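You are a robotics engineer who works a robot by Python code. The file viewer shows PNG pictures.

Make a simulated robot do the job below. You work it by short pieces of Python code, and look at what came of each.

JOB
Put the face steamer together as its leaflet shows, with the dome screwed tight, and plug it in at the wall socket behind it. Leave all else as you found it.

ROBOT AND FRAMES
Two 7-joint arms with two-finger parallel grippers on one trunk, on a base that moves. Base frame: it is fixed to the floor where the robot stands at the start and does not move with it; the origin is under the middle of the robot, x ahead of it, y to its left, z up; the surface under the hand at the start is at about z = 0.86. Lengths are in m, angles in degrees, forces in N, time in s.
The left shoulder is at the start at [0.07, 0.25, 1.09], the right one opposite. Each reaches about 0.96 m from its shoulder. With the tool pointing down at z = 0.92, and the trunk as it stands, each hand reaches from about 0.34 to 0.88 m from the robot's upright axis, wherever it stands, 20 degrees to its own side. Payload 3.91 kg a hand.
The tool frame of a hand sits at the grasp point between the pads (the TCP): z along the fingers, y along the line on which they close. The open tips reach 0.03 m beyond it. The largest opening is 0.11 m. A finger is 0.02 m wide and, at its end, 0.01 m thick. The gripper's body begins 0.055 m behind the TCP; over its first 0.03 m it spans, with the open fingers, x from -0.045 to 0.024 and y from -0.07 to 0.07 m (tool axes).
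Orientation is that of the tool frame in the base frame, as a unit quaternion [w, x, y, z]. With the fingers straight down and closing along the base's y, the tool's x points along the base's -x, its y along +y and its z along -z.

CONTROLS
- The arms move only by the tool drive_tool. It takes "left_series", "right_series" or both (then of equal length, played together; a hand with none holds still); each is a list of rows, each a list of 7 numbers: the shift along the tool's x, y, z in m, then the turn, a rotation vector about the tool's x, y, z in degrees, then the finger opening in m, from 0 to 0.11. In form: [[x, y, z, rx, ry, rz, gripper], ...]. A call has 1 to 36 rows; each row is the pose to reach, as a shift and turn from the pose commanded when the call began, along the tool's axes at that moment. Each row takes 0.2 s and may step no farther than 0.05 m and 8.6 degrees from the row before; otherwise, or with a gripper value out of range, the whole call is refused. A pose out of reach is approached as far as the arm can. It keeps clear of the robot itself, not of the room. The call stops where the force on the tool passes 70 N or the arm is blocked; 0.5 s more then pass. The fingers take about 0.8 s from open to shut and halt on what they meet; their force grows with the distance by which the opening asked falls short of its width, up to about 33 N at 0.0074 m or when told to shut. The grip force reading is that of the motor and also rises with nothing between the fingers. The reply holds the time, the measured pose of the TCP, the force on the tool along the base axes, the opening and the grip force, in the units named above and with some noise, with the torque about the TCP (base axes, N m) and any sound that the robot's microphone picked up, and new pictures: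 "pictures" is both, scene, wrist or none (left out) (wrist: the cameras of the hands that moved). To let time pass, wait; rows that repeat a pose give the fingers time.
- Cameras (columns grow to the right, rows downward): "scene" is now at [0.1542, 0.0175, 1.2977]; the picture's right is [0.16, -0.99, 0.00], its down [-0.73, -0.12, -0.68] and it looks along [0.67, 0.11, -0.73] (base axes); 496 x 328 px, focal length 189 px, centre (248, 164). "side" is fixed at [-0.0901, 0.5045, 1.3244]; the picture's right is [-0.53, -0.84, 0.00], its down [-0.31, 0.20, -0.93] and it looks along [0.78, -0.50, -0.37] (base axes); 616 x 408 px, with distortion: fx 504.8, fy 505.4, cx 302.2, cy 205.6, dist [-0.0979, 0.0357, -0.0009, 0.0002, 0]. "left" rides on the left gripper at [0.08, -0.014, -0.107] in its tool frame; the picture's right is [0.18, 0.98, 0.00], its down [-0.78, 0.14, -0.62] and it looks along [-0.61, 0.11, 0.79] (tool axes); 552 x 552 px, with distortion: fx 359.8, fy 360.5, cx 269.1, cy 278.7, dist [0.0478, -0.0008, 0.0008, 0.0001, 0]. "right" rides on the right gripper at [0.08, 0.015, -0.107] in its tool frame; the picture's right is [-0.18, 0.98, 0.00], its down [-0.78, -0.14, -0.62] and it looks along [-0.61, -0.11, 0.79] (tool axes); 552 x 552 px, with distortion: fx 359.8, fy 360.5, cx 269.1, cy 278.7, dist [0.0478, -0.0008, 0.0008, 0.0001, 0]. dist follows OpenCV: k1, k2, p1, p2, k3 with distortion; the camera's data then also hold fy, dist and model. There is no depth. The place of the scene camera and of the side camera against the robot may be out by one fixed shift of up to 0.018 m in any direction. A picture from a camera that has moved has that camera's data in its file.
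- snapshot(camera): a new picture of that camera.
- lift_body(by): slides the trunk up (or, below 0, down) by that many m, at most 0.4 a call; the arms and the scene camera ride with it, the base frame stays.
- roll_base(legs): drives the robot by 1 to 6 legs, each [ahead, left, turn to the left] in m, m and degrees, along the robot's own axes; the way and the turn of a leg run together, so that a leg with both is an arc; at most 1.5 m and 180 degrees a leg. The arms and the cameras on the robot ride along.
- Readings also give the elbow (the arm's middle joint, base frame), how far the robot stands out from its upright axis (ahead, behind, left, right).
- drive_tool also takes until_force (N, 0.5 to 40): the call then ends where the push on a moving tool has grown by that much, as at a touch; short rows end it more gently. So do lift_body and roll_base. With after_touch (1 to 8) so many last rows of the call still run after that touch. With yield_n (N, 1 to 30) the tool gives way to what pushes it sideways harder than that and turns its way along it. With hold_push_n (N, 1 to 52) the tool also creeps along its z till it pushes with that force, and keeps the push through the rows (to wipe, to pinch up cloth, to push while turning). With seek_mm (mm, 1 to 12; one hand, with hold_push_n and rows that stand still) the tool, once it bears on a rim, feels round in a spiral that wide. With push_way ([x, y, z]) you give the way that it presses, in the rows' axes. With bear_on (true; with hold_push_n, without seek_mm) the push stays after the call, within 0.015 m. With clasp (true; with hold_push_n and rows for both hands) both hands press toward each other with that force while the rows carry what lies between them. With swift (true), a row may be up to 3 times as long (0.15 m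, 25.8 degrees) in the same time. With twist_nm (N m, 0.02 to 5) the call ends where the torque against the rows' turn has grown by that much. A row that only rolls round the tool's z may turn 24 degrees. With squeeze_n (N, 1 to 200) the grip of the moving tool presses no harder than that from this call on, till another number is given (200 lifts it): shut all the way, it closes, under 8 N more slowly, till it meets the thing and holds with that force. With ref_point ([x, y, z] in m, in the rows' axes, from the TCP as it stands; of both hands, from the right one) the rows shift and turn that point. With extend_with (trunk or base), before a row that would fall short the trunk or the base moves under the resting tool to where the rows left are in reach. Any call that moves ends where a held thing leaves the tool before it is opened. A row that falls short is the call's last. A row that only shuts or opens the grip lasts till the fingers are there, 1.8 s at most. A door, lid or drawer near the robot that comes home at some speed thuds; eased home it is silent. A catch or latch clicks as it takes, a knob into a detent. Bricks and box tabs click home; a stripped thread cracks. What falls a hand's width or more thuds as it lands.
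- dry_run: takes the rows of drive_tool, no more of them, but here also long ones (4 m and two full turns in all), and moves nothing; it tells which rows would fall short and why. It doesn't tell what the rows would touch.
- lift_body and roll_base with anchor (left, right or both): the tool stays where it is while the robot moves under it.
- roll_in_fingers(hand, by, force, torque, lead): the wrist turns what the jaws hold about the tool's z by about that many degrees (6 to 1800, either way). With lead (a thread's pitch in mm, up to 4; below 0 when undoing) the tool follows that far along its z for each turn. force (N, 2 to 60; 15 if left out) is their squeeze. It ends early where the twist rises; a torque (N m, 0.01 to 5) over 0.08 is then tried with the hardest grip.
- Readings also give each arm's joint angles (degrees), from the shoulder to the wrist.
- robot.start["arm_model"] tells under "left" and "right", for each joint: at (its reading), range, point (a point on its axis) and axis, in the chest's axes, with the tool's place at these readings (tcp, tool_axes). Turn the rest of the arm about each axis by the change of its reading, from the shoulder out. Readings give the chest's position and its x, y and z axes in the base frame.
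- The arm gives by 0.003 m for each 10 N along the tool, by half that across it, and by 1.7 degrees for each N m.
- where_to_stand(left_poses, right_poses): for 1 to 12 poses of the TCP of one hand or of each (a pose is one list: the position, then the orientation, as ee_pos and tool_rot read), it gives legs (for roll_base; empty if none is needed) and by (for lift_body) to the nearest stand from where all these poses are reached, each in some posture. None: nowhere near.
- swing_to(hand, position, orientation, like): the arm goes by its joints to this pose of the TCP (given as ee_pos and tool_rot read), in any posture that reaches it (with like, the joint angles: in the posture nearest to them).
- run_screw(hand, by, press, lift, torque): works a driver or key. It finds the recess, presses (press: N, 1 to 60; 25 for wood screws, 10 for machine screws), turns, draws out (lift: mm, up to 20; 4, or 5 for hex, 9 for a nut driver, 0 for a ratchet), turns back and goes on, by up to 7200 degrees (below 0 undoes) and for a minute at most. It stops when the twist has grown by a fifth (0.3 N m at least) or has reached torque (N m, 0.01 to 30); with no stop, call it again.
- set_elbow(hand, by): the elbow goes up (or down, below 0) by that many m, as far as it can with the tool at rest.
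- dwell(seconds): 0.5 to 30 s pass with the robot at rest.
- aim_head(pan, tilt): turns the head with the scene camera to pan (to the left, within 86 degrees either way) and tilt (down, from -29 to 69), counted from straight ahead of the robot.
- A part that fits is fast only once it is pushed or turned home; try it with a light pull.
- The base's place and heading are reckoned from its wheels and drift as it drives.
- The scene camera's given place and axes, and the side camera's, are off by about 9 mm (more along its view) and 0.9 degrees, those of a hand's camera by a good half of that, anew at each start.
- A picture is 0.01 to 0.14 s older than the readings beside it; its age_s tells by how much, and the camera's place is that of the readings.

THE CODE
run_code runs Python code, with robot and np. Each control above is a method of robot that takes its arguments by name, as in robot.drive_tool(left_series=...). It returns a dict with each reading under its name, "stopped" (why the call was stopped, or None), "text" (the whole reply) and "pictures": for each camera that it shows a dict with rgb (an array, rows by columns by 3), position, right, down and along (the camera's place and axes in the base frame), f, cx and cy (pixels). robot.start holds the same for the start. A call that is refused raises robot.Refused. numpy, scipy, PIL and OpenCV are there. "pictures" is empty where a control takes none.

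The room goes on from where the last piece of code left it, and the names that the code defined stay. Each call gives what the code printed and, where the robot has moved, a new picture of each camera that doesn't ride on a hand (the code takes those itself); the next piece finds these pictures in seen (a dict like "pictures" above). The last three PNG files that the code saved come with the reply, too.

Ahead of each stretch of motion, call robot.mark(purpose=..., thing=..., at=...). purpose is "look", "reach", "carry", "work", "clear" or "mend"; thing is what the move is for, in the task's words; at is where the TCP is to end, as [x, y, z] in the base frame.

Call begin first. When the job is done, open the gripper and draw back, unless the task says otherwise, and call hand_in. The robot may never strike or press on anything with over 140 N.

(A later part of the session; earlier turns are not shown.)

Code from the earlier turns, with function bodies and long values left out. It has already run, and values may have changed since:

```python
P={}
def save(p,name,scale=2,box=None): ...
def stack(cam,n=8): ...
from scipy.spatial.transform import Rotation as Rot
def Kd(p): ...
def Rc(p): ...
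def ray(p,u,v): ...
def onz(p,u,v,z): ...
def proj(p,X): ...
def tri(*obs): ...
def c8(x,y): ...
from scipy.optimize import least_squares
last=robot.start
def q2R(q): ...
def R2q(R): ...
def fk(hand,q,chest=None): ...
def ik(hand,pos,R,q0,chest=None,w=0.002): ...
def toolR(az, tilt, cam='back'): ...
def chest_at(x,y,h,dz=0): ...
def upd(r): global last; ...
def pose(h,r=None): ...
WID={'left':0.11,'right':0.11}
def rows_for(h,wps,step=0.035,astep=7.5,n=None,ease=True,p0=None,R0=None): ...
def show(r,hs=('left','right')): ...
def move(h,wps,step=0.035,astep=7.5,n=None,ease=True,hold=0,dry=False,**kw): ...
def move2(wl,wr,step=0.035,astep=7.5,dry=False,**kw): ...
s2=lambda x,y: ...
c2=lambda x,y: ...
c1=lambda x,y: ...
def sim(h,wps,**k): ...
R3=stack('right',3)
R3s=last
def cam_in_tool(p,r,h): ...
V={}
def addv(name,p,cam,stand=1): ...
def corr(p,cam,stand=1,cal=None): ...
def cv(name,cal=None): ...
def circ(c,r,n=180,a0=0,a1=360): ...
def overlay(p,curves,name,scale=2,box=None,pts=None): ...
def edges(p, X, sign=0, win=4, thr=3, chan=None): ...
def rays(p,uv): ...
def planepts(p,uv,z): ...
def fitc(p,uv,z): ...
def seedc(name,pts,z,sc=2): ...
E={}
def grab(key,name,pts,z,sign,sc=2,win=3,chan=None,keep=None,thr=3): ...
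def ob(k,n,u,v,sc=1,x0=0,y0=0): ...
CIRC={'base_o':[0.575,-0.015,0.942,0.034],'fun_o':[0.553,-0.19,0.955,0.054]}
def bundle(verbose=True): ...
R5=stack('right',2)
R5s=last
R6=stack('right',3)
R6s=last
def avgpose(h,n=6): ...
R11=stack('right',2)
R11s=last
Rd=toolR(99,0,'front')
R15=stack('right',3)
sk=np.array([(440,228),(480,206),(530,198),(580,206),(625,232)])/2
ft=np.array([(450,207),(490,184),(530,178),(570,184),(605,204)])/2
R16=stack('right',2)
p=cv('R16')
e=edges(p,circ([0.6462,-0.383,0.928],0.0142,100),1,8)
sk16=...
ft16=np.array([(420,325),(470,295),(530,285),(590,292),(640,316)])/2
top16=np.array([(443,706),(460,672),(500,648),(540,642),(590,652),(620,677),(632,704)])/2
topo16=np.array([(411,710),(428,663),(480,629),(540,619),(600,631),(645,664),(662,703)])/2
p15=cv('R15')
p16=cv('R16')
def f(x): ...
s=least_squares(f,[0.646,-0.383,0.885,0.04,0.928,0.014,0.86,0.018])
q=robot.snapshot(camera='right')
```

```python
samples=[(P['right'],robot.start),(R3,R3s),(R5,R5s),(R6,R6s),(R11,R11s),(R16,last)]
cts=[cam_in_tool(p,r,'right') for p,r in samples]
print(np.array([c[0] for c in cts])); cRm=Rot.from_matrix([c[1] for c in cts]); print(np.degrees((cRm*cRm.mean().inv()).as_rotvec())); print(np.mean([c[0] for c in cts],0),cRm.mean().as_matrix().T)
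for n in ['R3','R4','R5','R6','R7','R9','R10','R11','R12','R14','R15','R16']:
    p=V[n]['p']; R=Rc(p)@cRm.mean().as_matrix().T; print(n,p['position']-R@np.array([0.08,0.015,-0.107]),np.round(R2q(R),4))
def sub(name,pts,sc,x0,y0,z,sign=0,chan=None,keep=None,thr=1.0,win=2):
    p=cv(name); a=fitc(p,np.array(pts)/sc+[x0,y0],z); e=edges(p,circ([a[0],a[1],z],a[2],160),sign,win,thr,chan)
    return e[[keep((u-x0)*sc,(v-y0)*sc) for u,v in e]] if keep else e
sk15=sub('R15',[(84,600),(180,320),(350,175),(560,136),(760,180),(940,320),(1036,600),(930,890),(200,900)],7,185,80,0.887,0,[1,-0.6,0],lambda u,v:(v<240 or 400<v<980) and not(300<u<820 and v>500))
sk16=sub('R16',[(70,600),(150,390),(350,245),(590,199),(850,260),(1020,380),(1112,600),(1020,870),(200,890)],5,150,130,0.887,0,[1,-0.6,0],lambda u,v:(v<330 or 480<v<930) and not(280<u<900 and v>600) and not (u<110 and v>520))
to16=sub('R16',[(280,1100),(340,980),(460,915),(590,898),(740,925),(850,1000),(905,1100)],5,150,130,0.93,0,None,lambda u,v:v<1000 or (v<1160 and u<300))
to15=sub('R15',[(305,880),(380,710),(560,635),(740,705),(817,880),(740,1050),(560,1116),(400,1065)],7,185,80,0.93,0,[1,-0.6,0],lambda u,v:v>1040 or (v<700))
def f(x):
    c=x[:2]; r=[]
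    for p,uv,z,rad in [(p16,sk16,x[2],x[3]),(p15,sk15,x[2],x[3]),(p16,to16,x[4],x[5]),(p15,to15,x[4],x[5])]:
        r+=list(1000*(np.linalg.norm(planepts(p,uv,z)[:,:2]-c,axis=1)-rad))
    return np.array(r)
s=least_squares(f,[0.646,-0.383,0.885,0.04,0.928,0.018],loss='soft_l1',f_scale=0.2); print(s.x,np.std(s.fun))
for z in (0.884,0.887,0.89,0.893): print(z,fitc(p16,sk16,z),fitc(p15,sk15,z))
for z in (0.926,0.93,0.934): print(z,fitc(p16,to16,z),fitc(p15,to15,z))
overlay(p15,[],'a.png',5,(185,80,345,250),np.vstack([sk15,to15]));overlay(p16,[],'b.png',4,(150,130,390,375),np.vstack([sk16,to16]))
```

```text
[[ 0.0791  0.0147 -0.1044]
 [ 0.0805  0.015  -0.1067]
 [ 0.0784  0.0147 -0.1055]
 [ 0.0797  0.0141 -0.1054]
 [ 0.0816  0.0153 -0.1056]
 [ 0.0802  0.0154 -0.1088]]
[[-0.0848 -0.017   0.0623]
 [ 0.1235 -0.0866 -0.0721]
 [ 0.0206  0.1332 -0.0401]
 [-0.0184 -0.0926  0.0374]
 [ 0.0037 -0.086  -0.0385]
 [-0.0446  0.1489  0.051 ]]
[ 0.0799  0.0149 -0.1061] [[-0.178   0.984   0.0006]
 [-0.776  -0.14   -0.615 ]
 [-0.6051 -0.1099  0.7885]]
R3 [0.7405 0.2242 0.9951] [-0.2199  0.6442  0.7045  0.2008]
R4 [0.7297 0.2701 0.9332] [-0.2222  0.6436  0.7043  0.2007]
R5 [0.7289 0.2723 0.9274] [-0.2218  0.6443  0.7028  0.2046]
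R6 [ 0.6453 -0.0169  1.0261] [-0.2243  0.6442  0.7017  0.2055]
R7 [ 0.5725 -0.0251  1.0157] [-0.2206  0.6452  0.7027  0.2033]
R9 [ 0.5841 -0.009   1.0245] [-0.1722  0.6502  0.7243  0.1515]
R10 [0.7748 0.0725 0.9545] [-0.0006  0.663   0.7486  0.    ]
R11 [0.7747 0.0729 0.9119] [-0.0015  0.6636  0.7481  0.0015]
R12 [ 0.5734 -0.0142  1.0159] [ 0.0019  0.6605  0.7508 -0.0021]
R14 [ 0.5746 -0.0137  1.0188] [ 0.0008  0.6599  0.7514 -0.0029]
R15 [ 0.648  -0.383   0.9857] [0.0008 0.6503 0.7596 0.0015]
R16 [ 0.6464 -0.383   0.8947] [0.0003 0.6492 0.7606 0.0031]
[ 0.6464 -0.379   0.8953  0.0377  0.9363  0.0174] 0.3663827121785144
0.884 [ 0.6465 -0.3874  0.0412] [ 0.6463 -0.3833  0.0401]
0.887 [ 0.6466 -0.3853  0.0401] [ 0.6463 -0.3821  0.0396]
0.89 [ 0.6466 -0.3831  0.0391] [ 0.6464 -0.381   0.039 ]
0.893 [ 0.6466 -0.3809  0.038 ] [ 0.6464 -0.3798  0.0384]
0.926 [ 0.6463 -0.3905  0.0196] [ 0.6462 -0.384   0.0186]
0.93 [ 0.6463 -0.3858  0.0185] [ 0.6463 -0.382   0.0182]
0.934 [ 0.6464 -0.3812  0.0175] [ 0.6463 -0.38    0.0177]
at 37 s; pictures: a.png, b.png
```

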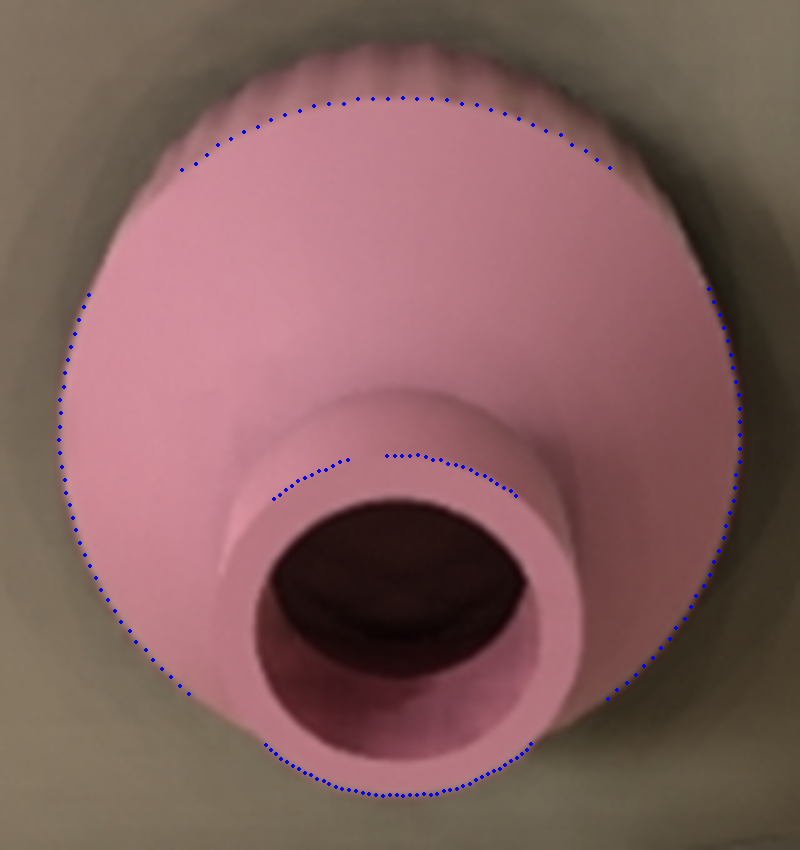

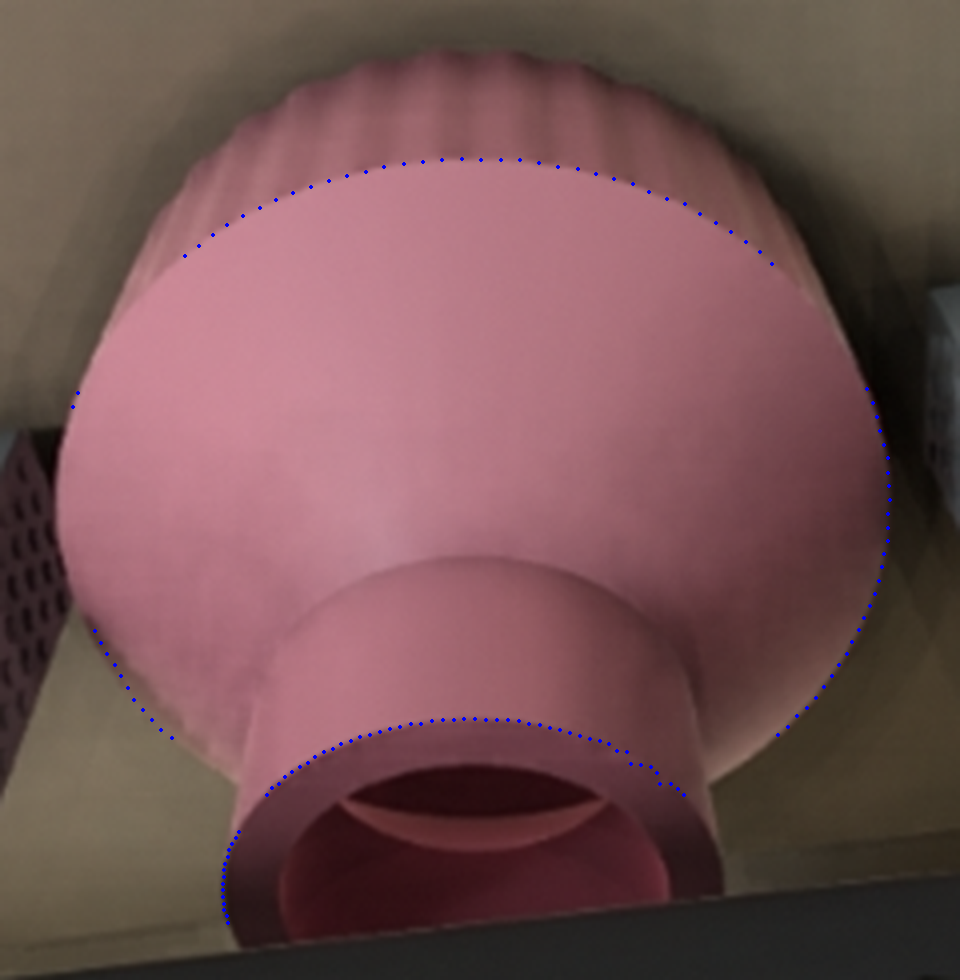

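```python
rows=[[0.0022,0,-0.002,0,0,0,0.086],[0.0022,0,-0.002,0,0,0,0.0]]
r=upd(robot.drive_tool(right_series=rows,squeeze_n=200)); WID['right']=0.0; show(r,('right',))
R17=stack('right',3); addv('R17',R17,'right'); R17s=last
cRn=cRm.mean().as_matrix()
def tcp_cam(p,h='right'):
    R=Rc(p)@(cRn if h=='right' else cRnL).T; return p['position']-R@np.array([0.08,0.015 if h=='right' else -0.014,-0.107]),R
print(tcp_cam(R17)[0], fk('right',last['right_joint angles'])[0])
save(R17,'b.png',5,(150,130,390,375))
```

```text
t 37.7 stopped None
right pos [0.646, -0.3809, 0.8972] rot [0.0, 0.649, 0.761, 0.002] F [-0.4, 1.2, 1.1] M [0.03, 0.03, -0.02] w 0.0766 g 32.8 q [83.7, 62.3, -80.6, 64.3, -94.1, 91.9, -97.3] elb [0.2729, -0.3746, 1.0764]
  > right joints allow a turn about the tool's z of: [270.0, -70.0]
  > stops so far: 1
[ 0.6443 -0.3813  0.8962] [ 0.6436 -0.3832  0.8985]
at 38 s; pictures: scene, side, b.png
```

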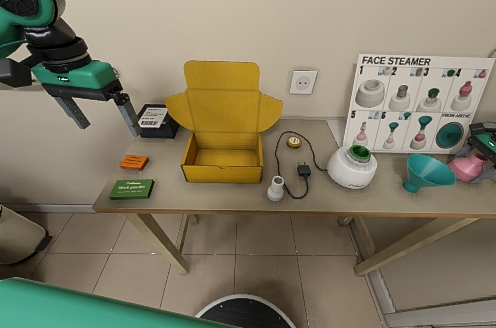

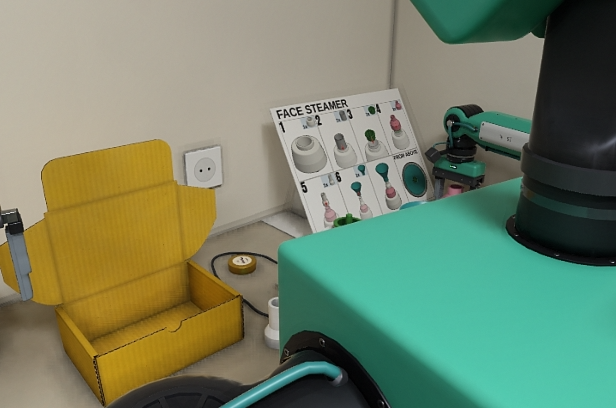

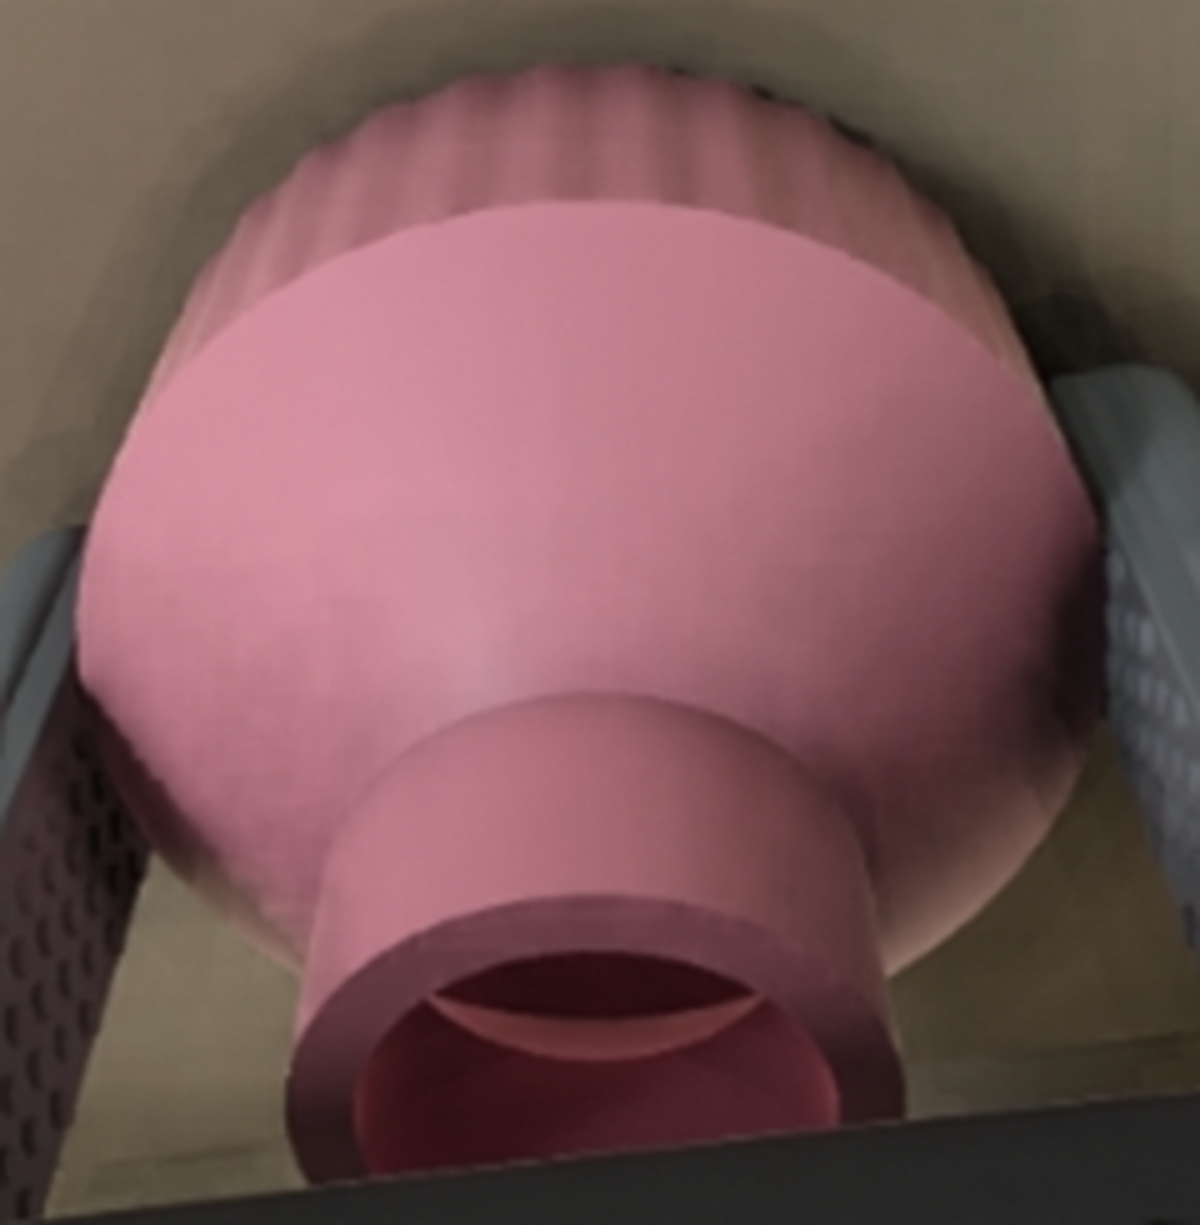

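```python
camT=dict(R3); camT['position']=np.array([0.08,0.015,-0.107]); camT['right'],camT['down'],camT['along']=cRn.T; V['RT']['p']=camT
def toolcam(p,h='right'):
    # the picture with the corrected camera in a frame at the TCP whose z is up (x = tool x, y = -tool y)
    F=np.diag([1,-1,-1.]); q=dict(p); q['position']=F@np.array([0.08,0.015 if h=='right' else -0.014,-0.107]); q['right'],q['down'],q['along']=(F@(cRn if h=='right' else cRnL)).T
    return corr(q,h)
tc=toolcam(R17)
sk17=edges(tc,circ([-0.001,0,-0.006],0.039,160),0,5,1.0,[1,-0.6,0]); sk17=sk17[[(v<330 or (760<v<930 and u>900)) for u,v in (sk17-[150,130])*5]]
to17=edges(tc,circ([-0.001,0,0.036],0.018,160),0,5,1.0); 
for z in (-0.009,-0.007,-0.005,-0.003): print(z,fitc(tc,sk17,z))
overlay(tc,[],'b.png',4,(150,130,390,375),sk17)
Rs=toolR(212,0,'front')
wp=[((0.644,-0.376,0.95),Rd,0),((0.635,-0.33,1.012),toolR(115,0,'front'),0),((0.60,-0.17,1.03),toolR(165,0,'front'),0),((0.5745,-0.0137,1.022),Rs,0)]
sim('right',wp,astep=8.2)
```

```text
-0.009 [-0.0031  0.0003  0.0404]
-0.007 [-0.0016  0.      0.0397]
-0.005 [-0.0002 -0.0002  0.039 ]
-0.003 [ 0.0012 -0.0005  0.0383]
[ 0.646 -0.38   0.918] [ 85.  62. -80.  64. -94.  94. -97.] elb [ 0.276 -0.373  1.082] wr [ 0.645 -0.381  1.108] 0.0 0.0
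[ 0.641 -0.363  0.981] [  91.   62.  -79.   67.  -94.  101. -101.] elb [ 0.277 -0.372  1.102] wr [ 0.641 -0.363  1.171] 0.0 0.0
[ 0.632 -0.318  1.015] [  94.   61.  -78.   73.  -93.  105. -107.] elb [ 0.278 -0.371  1.112] wr [ 0.632 -0.318  1.205] 0.0 0.0
[ 0.622 -0.271  1.023] [  94.   61.  -78.   81.  -91.  106. -115.] elb [ 0.279 -0.371  1.113] wr [ 0.622 -0.271  1.213] 0.0 0.0
[ 0.61  -0.221  1.028] [  94.   60.  -77.   87.  -89.  106. -122.] elb [ 0.286 -0.366  1.114] wr [ 0.611 -0.221  1.218] 0.0 0.0
[ 0.6  -0.17  1.03] [  94.   58.  -77.   92.  -87.  106. -130.] elb [ 0.298 -0.358  1.115] wr [ 0.6  -0.17  1.22] 0.0 0.0
[ 0.591 -0.12   1.029] [  94.   55.  -77.   97.  -86.  106. -138.] elb [ 0.316 -0.345  1.115] wr [ 0.591 -0.12   1.219] 0.0 0.0
[ 0.583 -0.07   1.027] [  93.   51.  -76.  100.  -85.  106. -146.] elb [ 0.337 -0.328  1.115] wr [ 0.583 -0.07   1.217] 0.0 0.0
[ 0.576 -0.024  1.023] [  93.   47.  -76.  101.  -85.  105. -153.] elb [ 0.358 -0.307  1.115] wr [ 0.576 -0.024  1.213] 0.0 0.0
[ 0.574 -0.014  1.022] [  93.   46.  -76.  102.  -85.  105. -155.] elb [ 0.363 -0.302  1.114] wr [ 0.575 -0.014  1.212] 0.0 0.0
at 38 s; pictures: b.png
```

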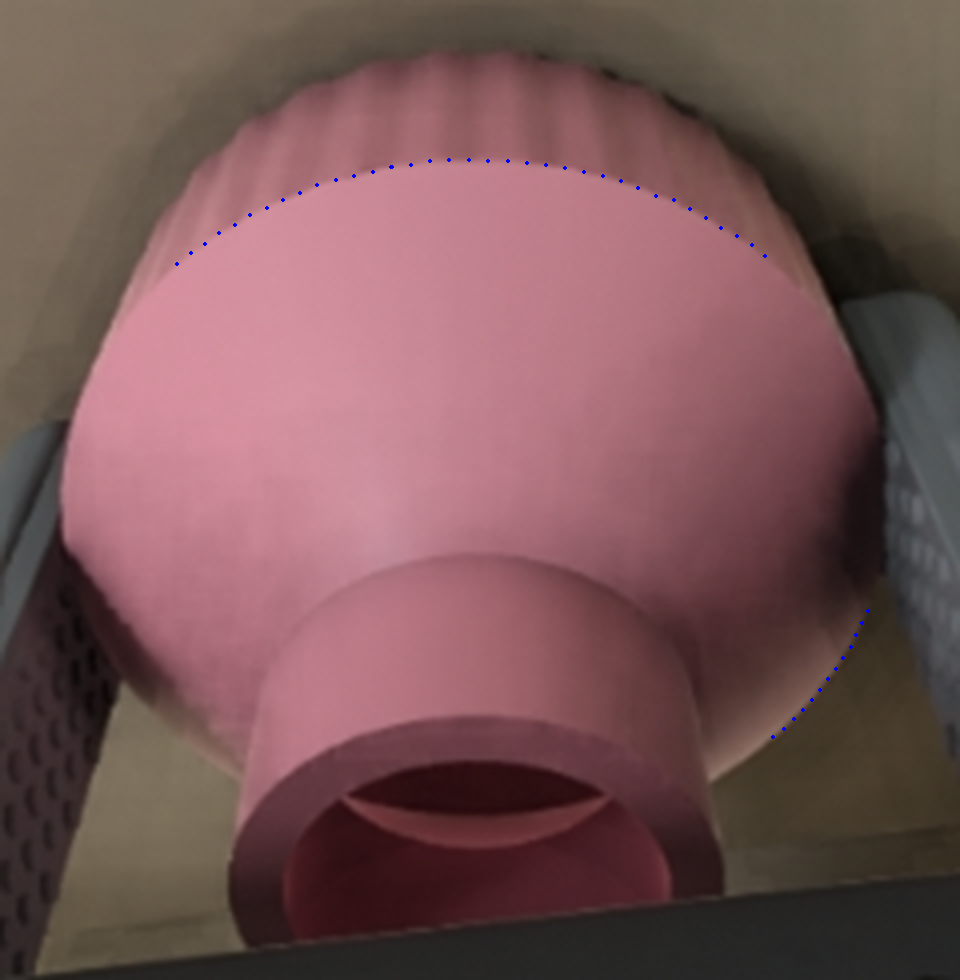

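```python
robot.mark(purpose='carry',thing='dome',at=[0.5745,-0.0137,1.022])
r=move('right',wp,step=0.035,astep=8.2)
R18=stack('right',3); addv('R18',R18,'right'); C18=stack('scene',4); R18s=last
print(tcp_cam(R18)[0])
overlay(cv('R18'),[circ(CIRC['base_o'][:3],0.0341,60),circ([0.5745,-0.0137,0.927],0.055,60)],'c.png',3,(100,30,450,380))
save(C18,'a.png',10,(320,100,400,195))
```

```text
t 42.3 stopped None
right pos [0.5755, -0.0118, 1.0226] rot [-0.005, -0.274, 0.962, 0.0] F [0.4, -1.0, -0.4] M [0.03, 0.02, -0.01] w 0.0766 g 32.9 q [93.7, 45.8, -76.9, 102.0, -84.1, 105.1, -154.6] elb [0.3622, -0.3005, 1.1186]
  > right joints allow a turn about the tool's z of: [330.0, -10.0]
  > stops so far: 1
[ 0.575  -0.0122  1.0226]
at 42 s; pictures: scene, side, c.png, a.png
```

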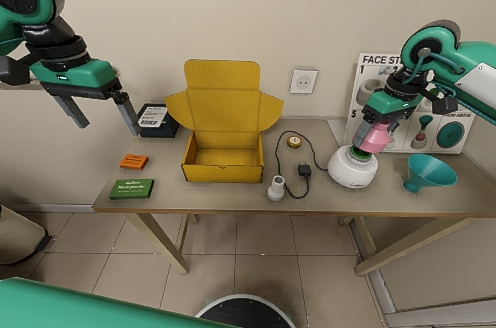

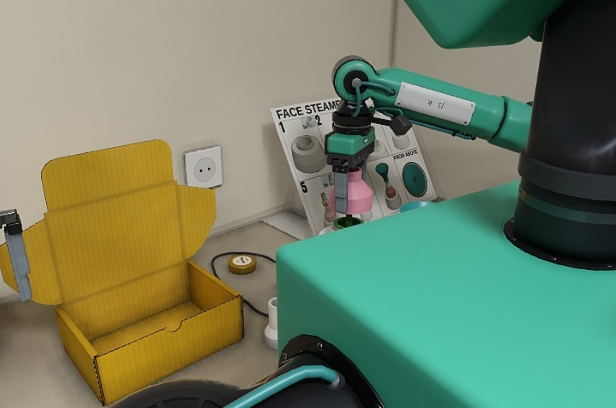

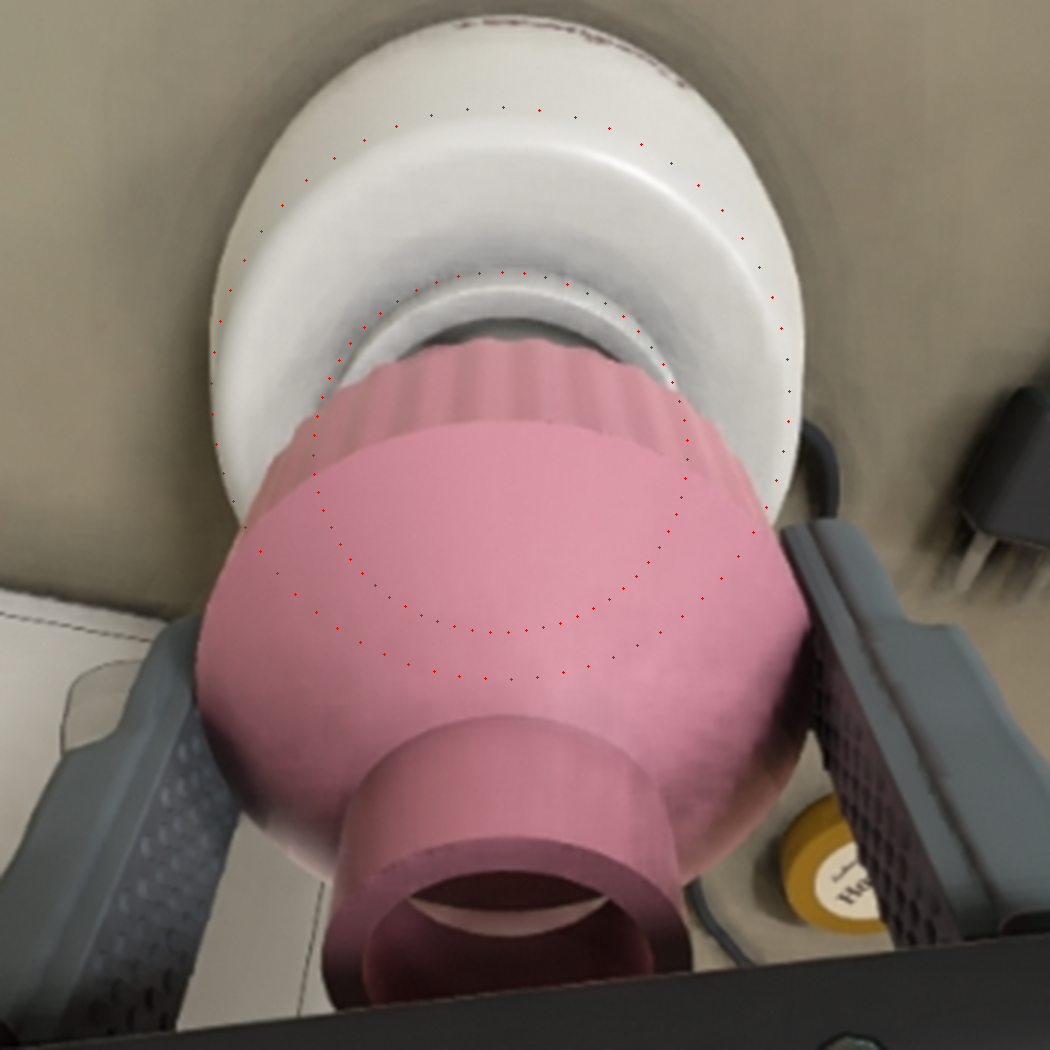

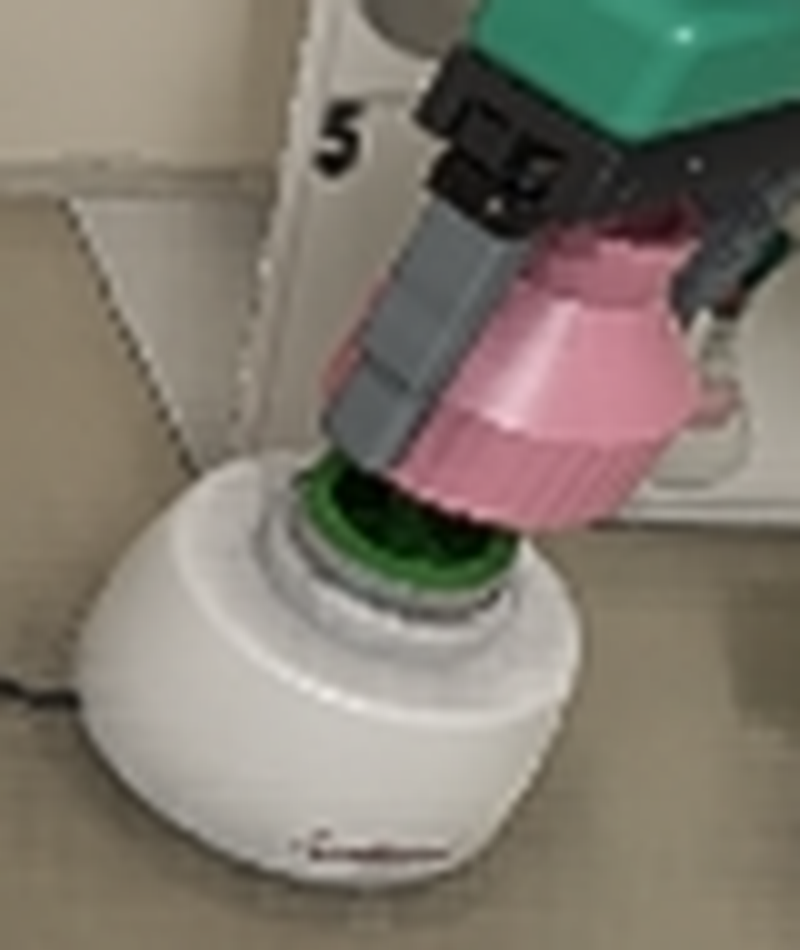

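```python
bo=sub('R18',[(345,378),(400,318),(450,293),(505,284),(570,294),(620,322),(668,378)],3,100,30,0.941,-1,None,lambda u,v:v<375,thr=1.0,win=2)
bi=sub('R18',[(402,356),(440,330),(475,320),(508,317),(545,321),(580,334),(612,355)],3,100,30,0.9425,1,None,lambda u,v:v<350 and 400<u<612,thr=2,win=2)
p=cv('R18'); tpc,tRc=tcp_cam(R18)
def fitfix(p,uv,z,rad,x0):
    X=planepts(p,uv,z)[:,:2]; return least_squares(lambda a:(np.linalg.norm(X-a,axis=1)-rad)*1000,x0,loss='soft_l1',f_scale=0.2).x
print('outer',fitfix(p,bo,0.941,0.0341,[0.575,-0.013]),fitc(p,bo,0.941),'inner',fitfix(p,bi,0.942,0.0289,[0.575,-0.013]),'tcp',tpc, 'dome foot',tpc+tRc@np.array([-0.0002,0.0002,0.031]))
# same rim seen from the az 97 side
for n,pts,sc,x0,y0 in [('R12',[(222,400),(260,283),(350,200),(480,165),(600,195),(700,280),(742,400)],4,150,80)]:
    e=sub(n,pts,sc,x0,y0,0.941,-1,None,lambda u,v:v<450,thr=1.0); print(n,fitfix(cv(n),e,0.941,0.0341,[0.575,-0.013]),fitc(cv(n),e,0.941))
overlay(p,[],'c.png',6,(180,90,360,200),np.vstack([bo,bi]))
```

```text
outer [ 0.5757 -0.0115] [ 0.5761 -0.0113  0.0344] inner [ 0.5756 -0.0118] tcp [ 0.575  -0.0122  1.0226] dome foot [ 0.5748 -0.0121  0.9916]
R12 [ 0.574  -0.0127] [ 0.5741 -0.0134  0.0347]
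at 42 s; pictures: c.png
```

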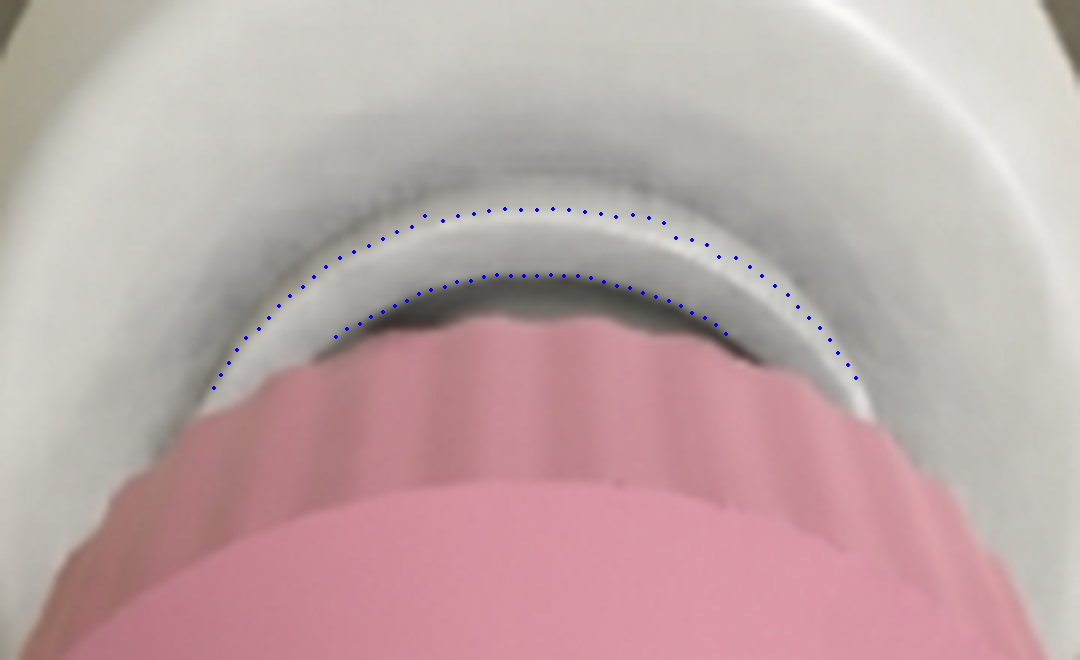

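```python
robot.mark(purpose='carry',thing='dome',at=[0.5757,-0.0118,0.966])
rows=rows_for('right',[((0.5757,-0.0118,0.985),Rs,0)],step=0.0125,ease=False)
p0,R0=pose('right')
for z in np.arange(0.981,0.952,-0.004):
    rows.append([*map(float,R0.T@(np.array([0.5757,-0.0118,z])-p0))]+rows[2][3:])
r=upd(robot.drive_tool(right_series=rows,until_force=6)); show(r,('right',))
R19=stack('right',2); C19=stack('scene',4); print(tcp_cam(R19)[0])
save(R19,'c.png',3,(100,30,450,380)); save(C19,'a.png',10,(320,100,400,195))
```

```text
t 45.4 stopped stopped in row 9 (right hand): the force on the tool changed by as much as was asked; the commanded pose now lies on the row's line, as far along as the tool got
right pos [0.576, -0.0113, 0.9713] rot [0.001, -0.275, 0.961, 0.0] F [-0.1, 1.9, -0.2] M [0.13, 0.01, -0.01] w 0.0765 g 32.8 q [89.3, 47.1, -78.9, 104.0, -88.2, 100.0, -154.9] elb [0.3559, -0.3073, 1.0977]
  > right joints allow a turn about the tool's z of: [320.0, -10.0]
  > stops so far: 1
  > stopped in row 9 (right hand): the force on the tool changed by as much as was asked; the commanded pose now lies on the row's line, as far along as the tool got
[ 0.5767 -0.0114  0.9704]
at 45 s; pictures: scene, side, c.png, a.png
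```

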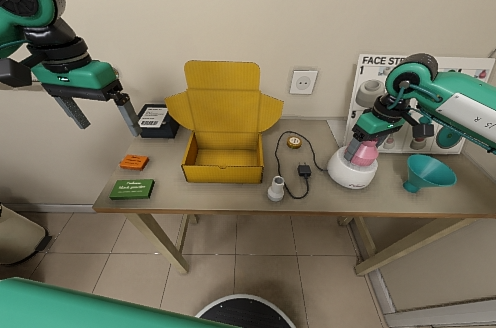

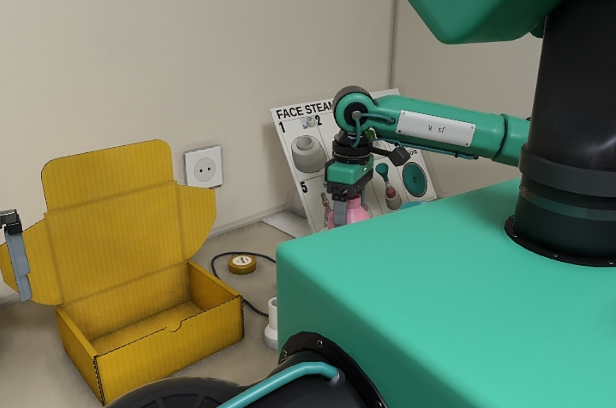

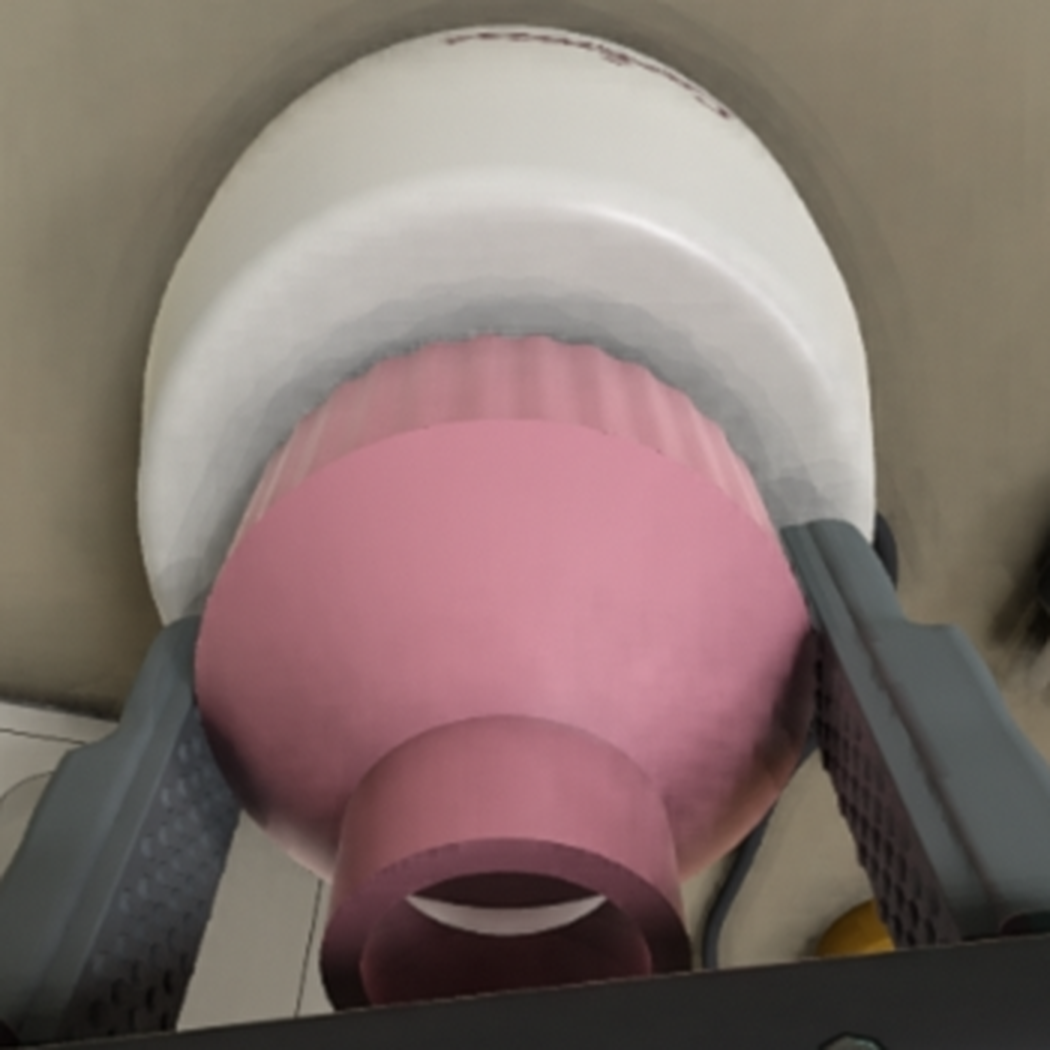

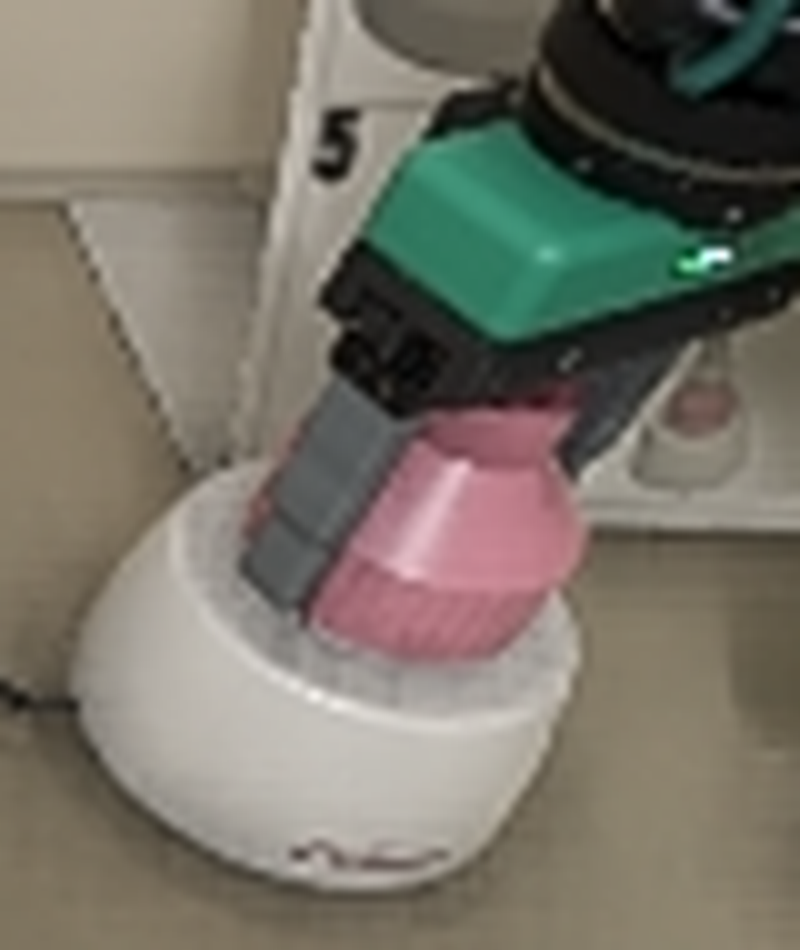

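```python
robot.mark(purpose='work',thing='dome',at=[0.576,-0.0115,0.967])
ang=[6,16]+list(range(30,311,14))
rows=[[0,0,0,0,0,float(a),0.0] for a in ang]
r=upd(robot.drive_tool(right_series=rows,hold_push_n=9,twist_nm=0.25)); show(r,('right',))
R20=stack('right',2); C20=stack('scene',4); print(tcp_cam(R20)[0])
save(R20,'c.png',3,(100,30,450,380)); save(C20,'a.png',10,(320,100,400,195))
```

```text
t 50.4 stopped None
right pos [0.5753, -0.0106, 0.9686] rot [0.0, -0.658, 0.753, 0.0] F [-3.3, 3.5, 6.4] M [0.0, 0.28, 0.03] w 0.0765 g 32.5 q [85.5, 46.4, -74.5, 103.9, -90.2, 102.6, 154.8] elb [0.3597, -0.303, 1.0809]
  > right joints allow a turn about the tool's z of: [10.0, -320.0]
  > stops so far: 1
[ 0.5755 -0.0101  0.9673]
at 50 s; pictures: scene, side, c.png, a.png
```

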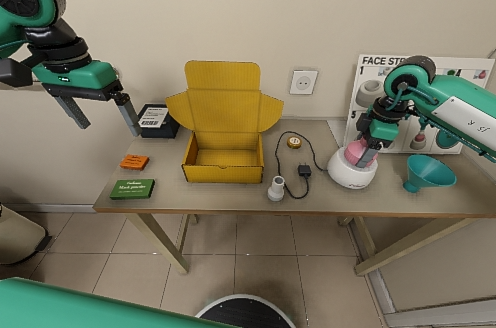

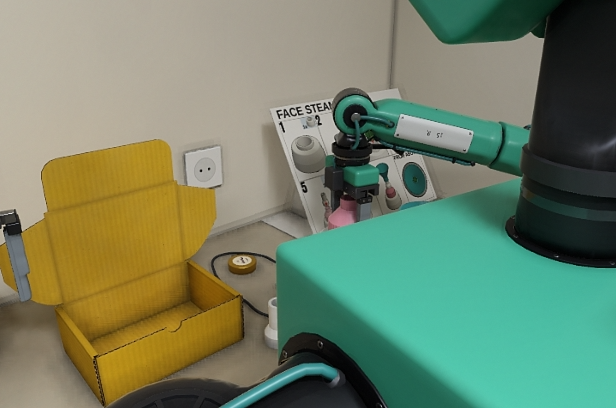

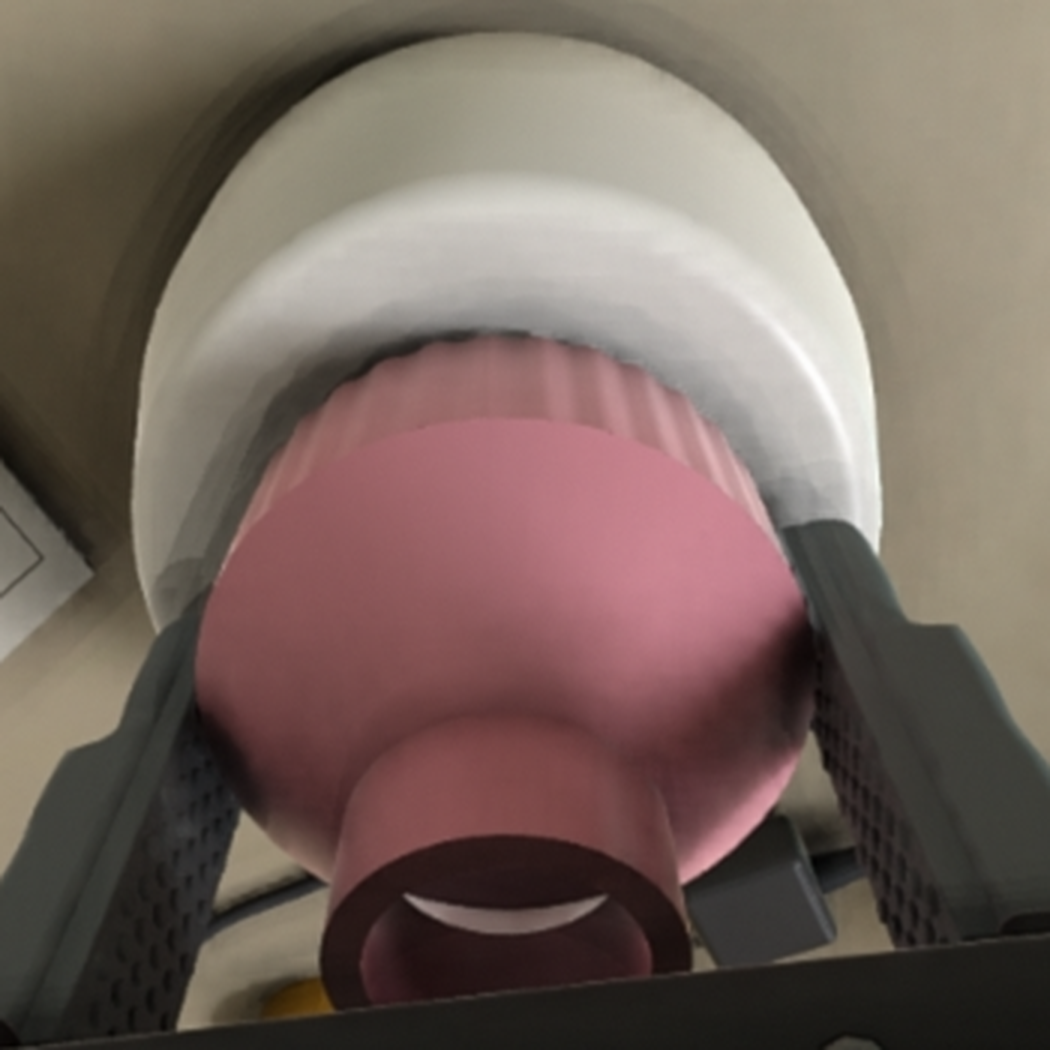

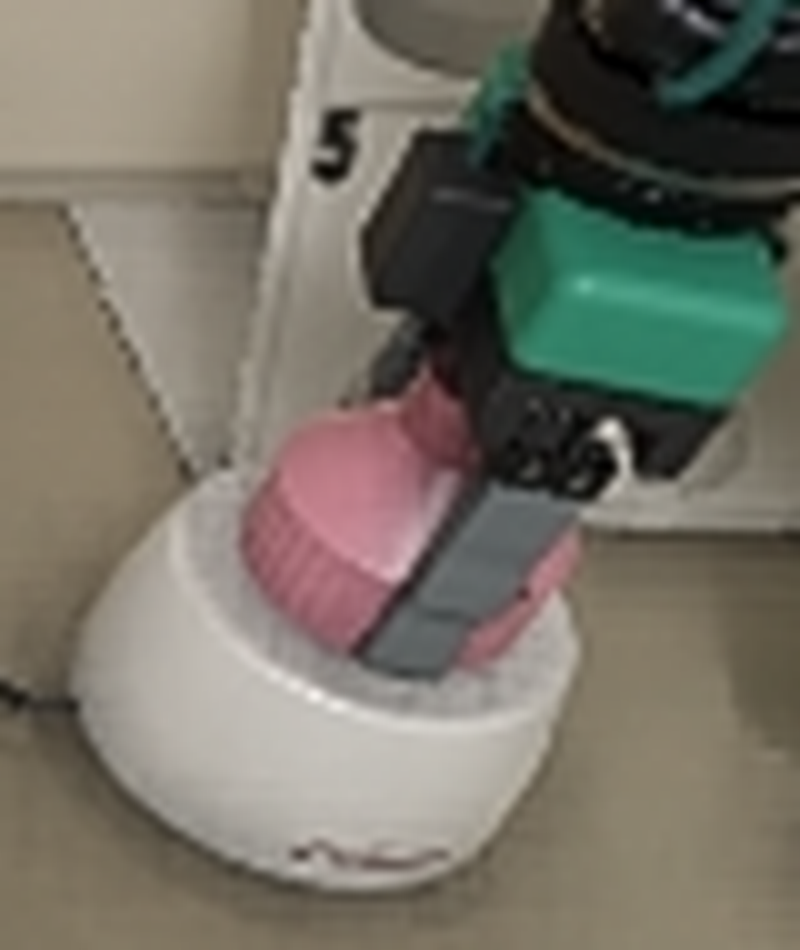

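```python
def back_stroke(deg,dxy=(0,0),up=0.006,wopen=0.092):
    p0,R0=pose('right'); d=R0.T@np.array([dxy[0],dxy[1],up]); d1=R0.T@np.array([dxy[0],dxy[1],0.0015])
    rows=[[*map(float,d1),0,0,0,0.0],[*map(float,d1),0,0,0,wopen]]
    n=int(np.ceil(deg/23.5))+1; v=np.ones(n); v[0]=0.5; v[-1]=0.5; a=np.cumsum(v)/v.sum()*deg
    for i,ai in enumerate(a): rows.append([*map(float,d1+(d-d1)*min(1,(i+1)/4)),0,0,-float(ai),wopen])
    rows.append(rows[-1][:6]+[0.0]); return rows
rows=back_stroke(310,(-0.0005,0.0005))
print(robot.dry_run(right_series=rows)['text'])
robot.mark(purpose='work',thing='dome',at=[0.5753,-0.0106,0.972])
r=upd(robot.drive_tool(right_series=rows)); show(r,('right',))
R21=stack('right',2); print(tcp_cam(R21)[0]); save(R21,'c.png',3,(100,30,450,380))
```

```text
every row is in reach
t 55.2 stopped None
right pos [0.5758, -0.0108, 0.9703] rot [0.001, -0.274, 0.962, -0.004] F [-0.2, -1.1, 0.0] M [-0.2, -0.05, -0.05] w 0.0767 g 32.9 q [85.8, 46.3, -74.3, 104.0, -90.3, 103.0, -154.7] elb [0.3597, -0.303, 1.0809]
  > right joints allow a turn about the tool's z of: [320.0, -10.0]
  > stops so far: 1
[ 0.5766 -0.0117  0.9693]
at 55 s; pictures: scene, side, c.png
```

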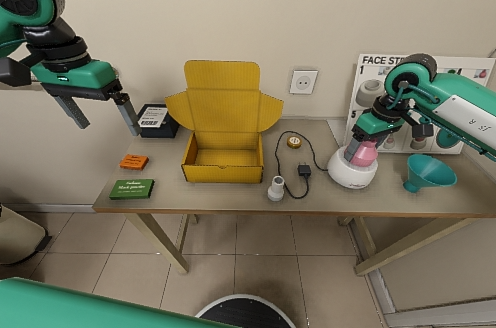

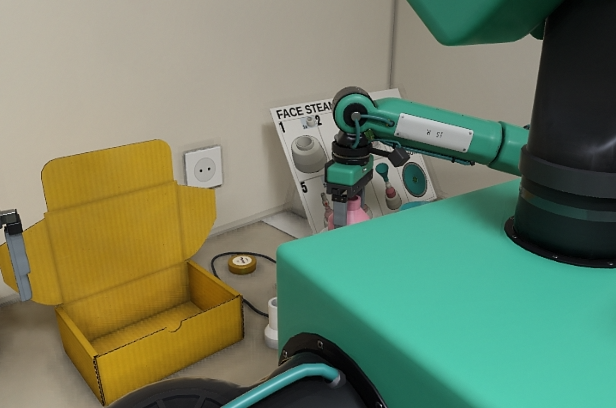

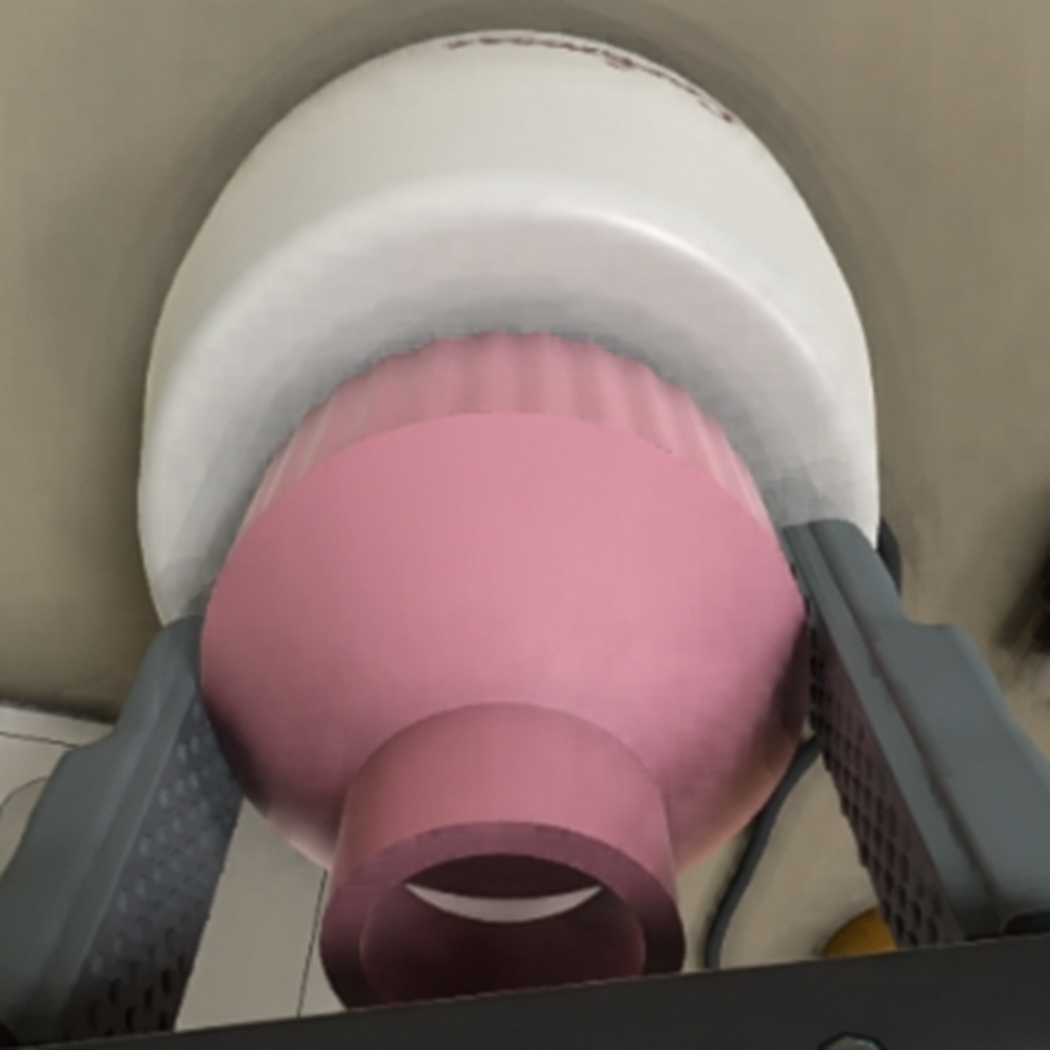

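```python
rows=[[0,0,0,0,0,float(a),0.0] for a in ang]
r=upd(robot.drive_tool(right_series=rows,hold_push_n=12,twist_nm=0.3)); show(r,('right',))
R22=stack('right',2); C22=stack('scene',4); print(tcp_cam(R22)[0])
save(R22,'c.png',3,(100,30,450,380)); save(C22,'a.png',10,(320,100,400,195))
```

```text
t 59.3 stopped stopped in row 19 (right hand): the torque grew by the amount asked; the commanded pose is now the measured one
right pos [0.5775, -0.0122, 0.967] rot [0.001, 0.997, -0.08, 0.0] F [3.0, -1.0, 0.5] M [-0.07, -0.05, -0.26] w 0.0767 g 32.9 q [82.1, 45.7, -69.8, 104.0, -92.1, 105.3, 66.3] elb [0.3577, -0.3008, 1.0634]
  > right joints allow a turn about the tool's z of: [100.0, -230.0]
  > stops so far: 1
  > stopped in row 19 (right hand): the torque grew by the amount asked; the commanded pose is now the measured one
[ 0.5769 -0.0118  0.968 ]
at 59 s; pictures: scene, side, c.png, a.png
```

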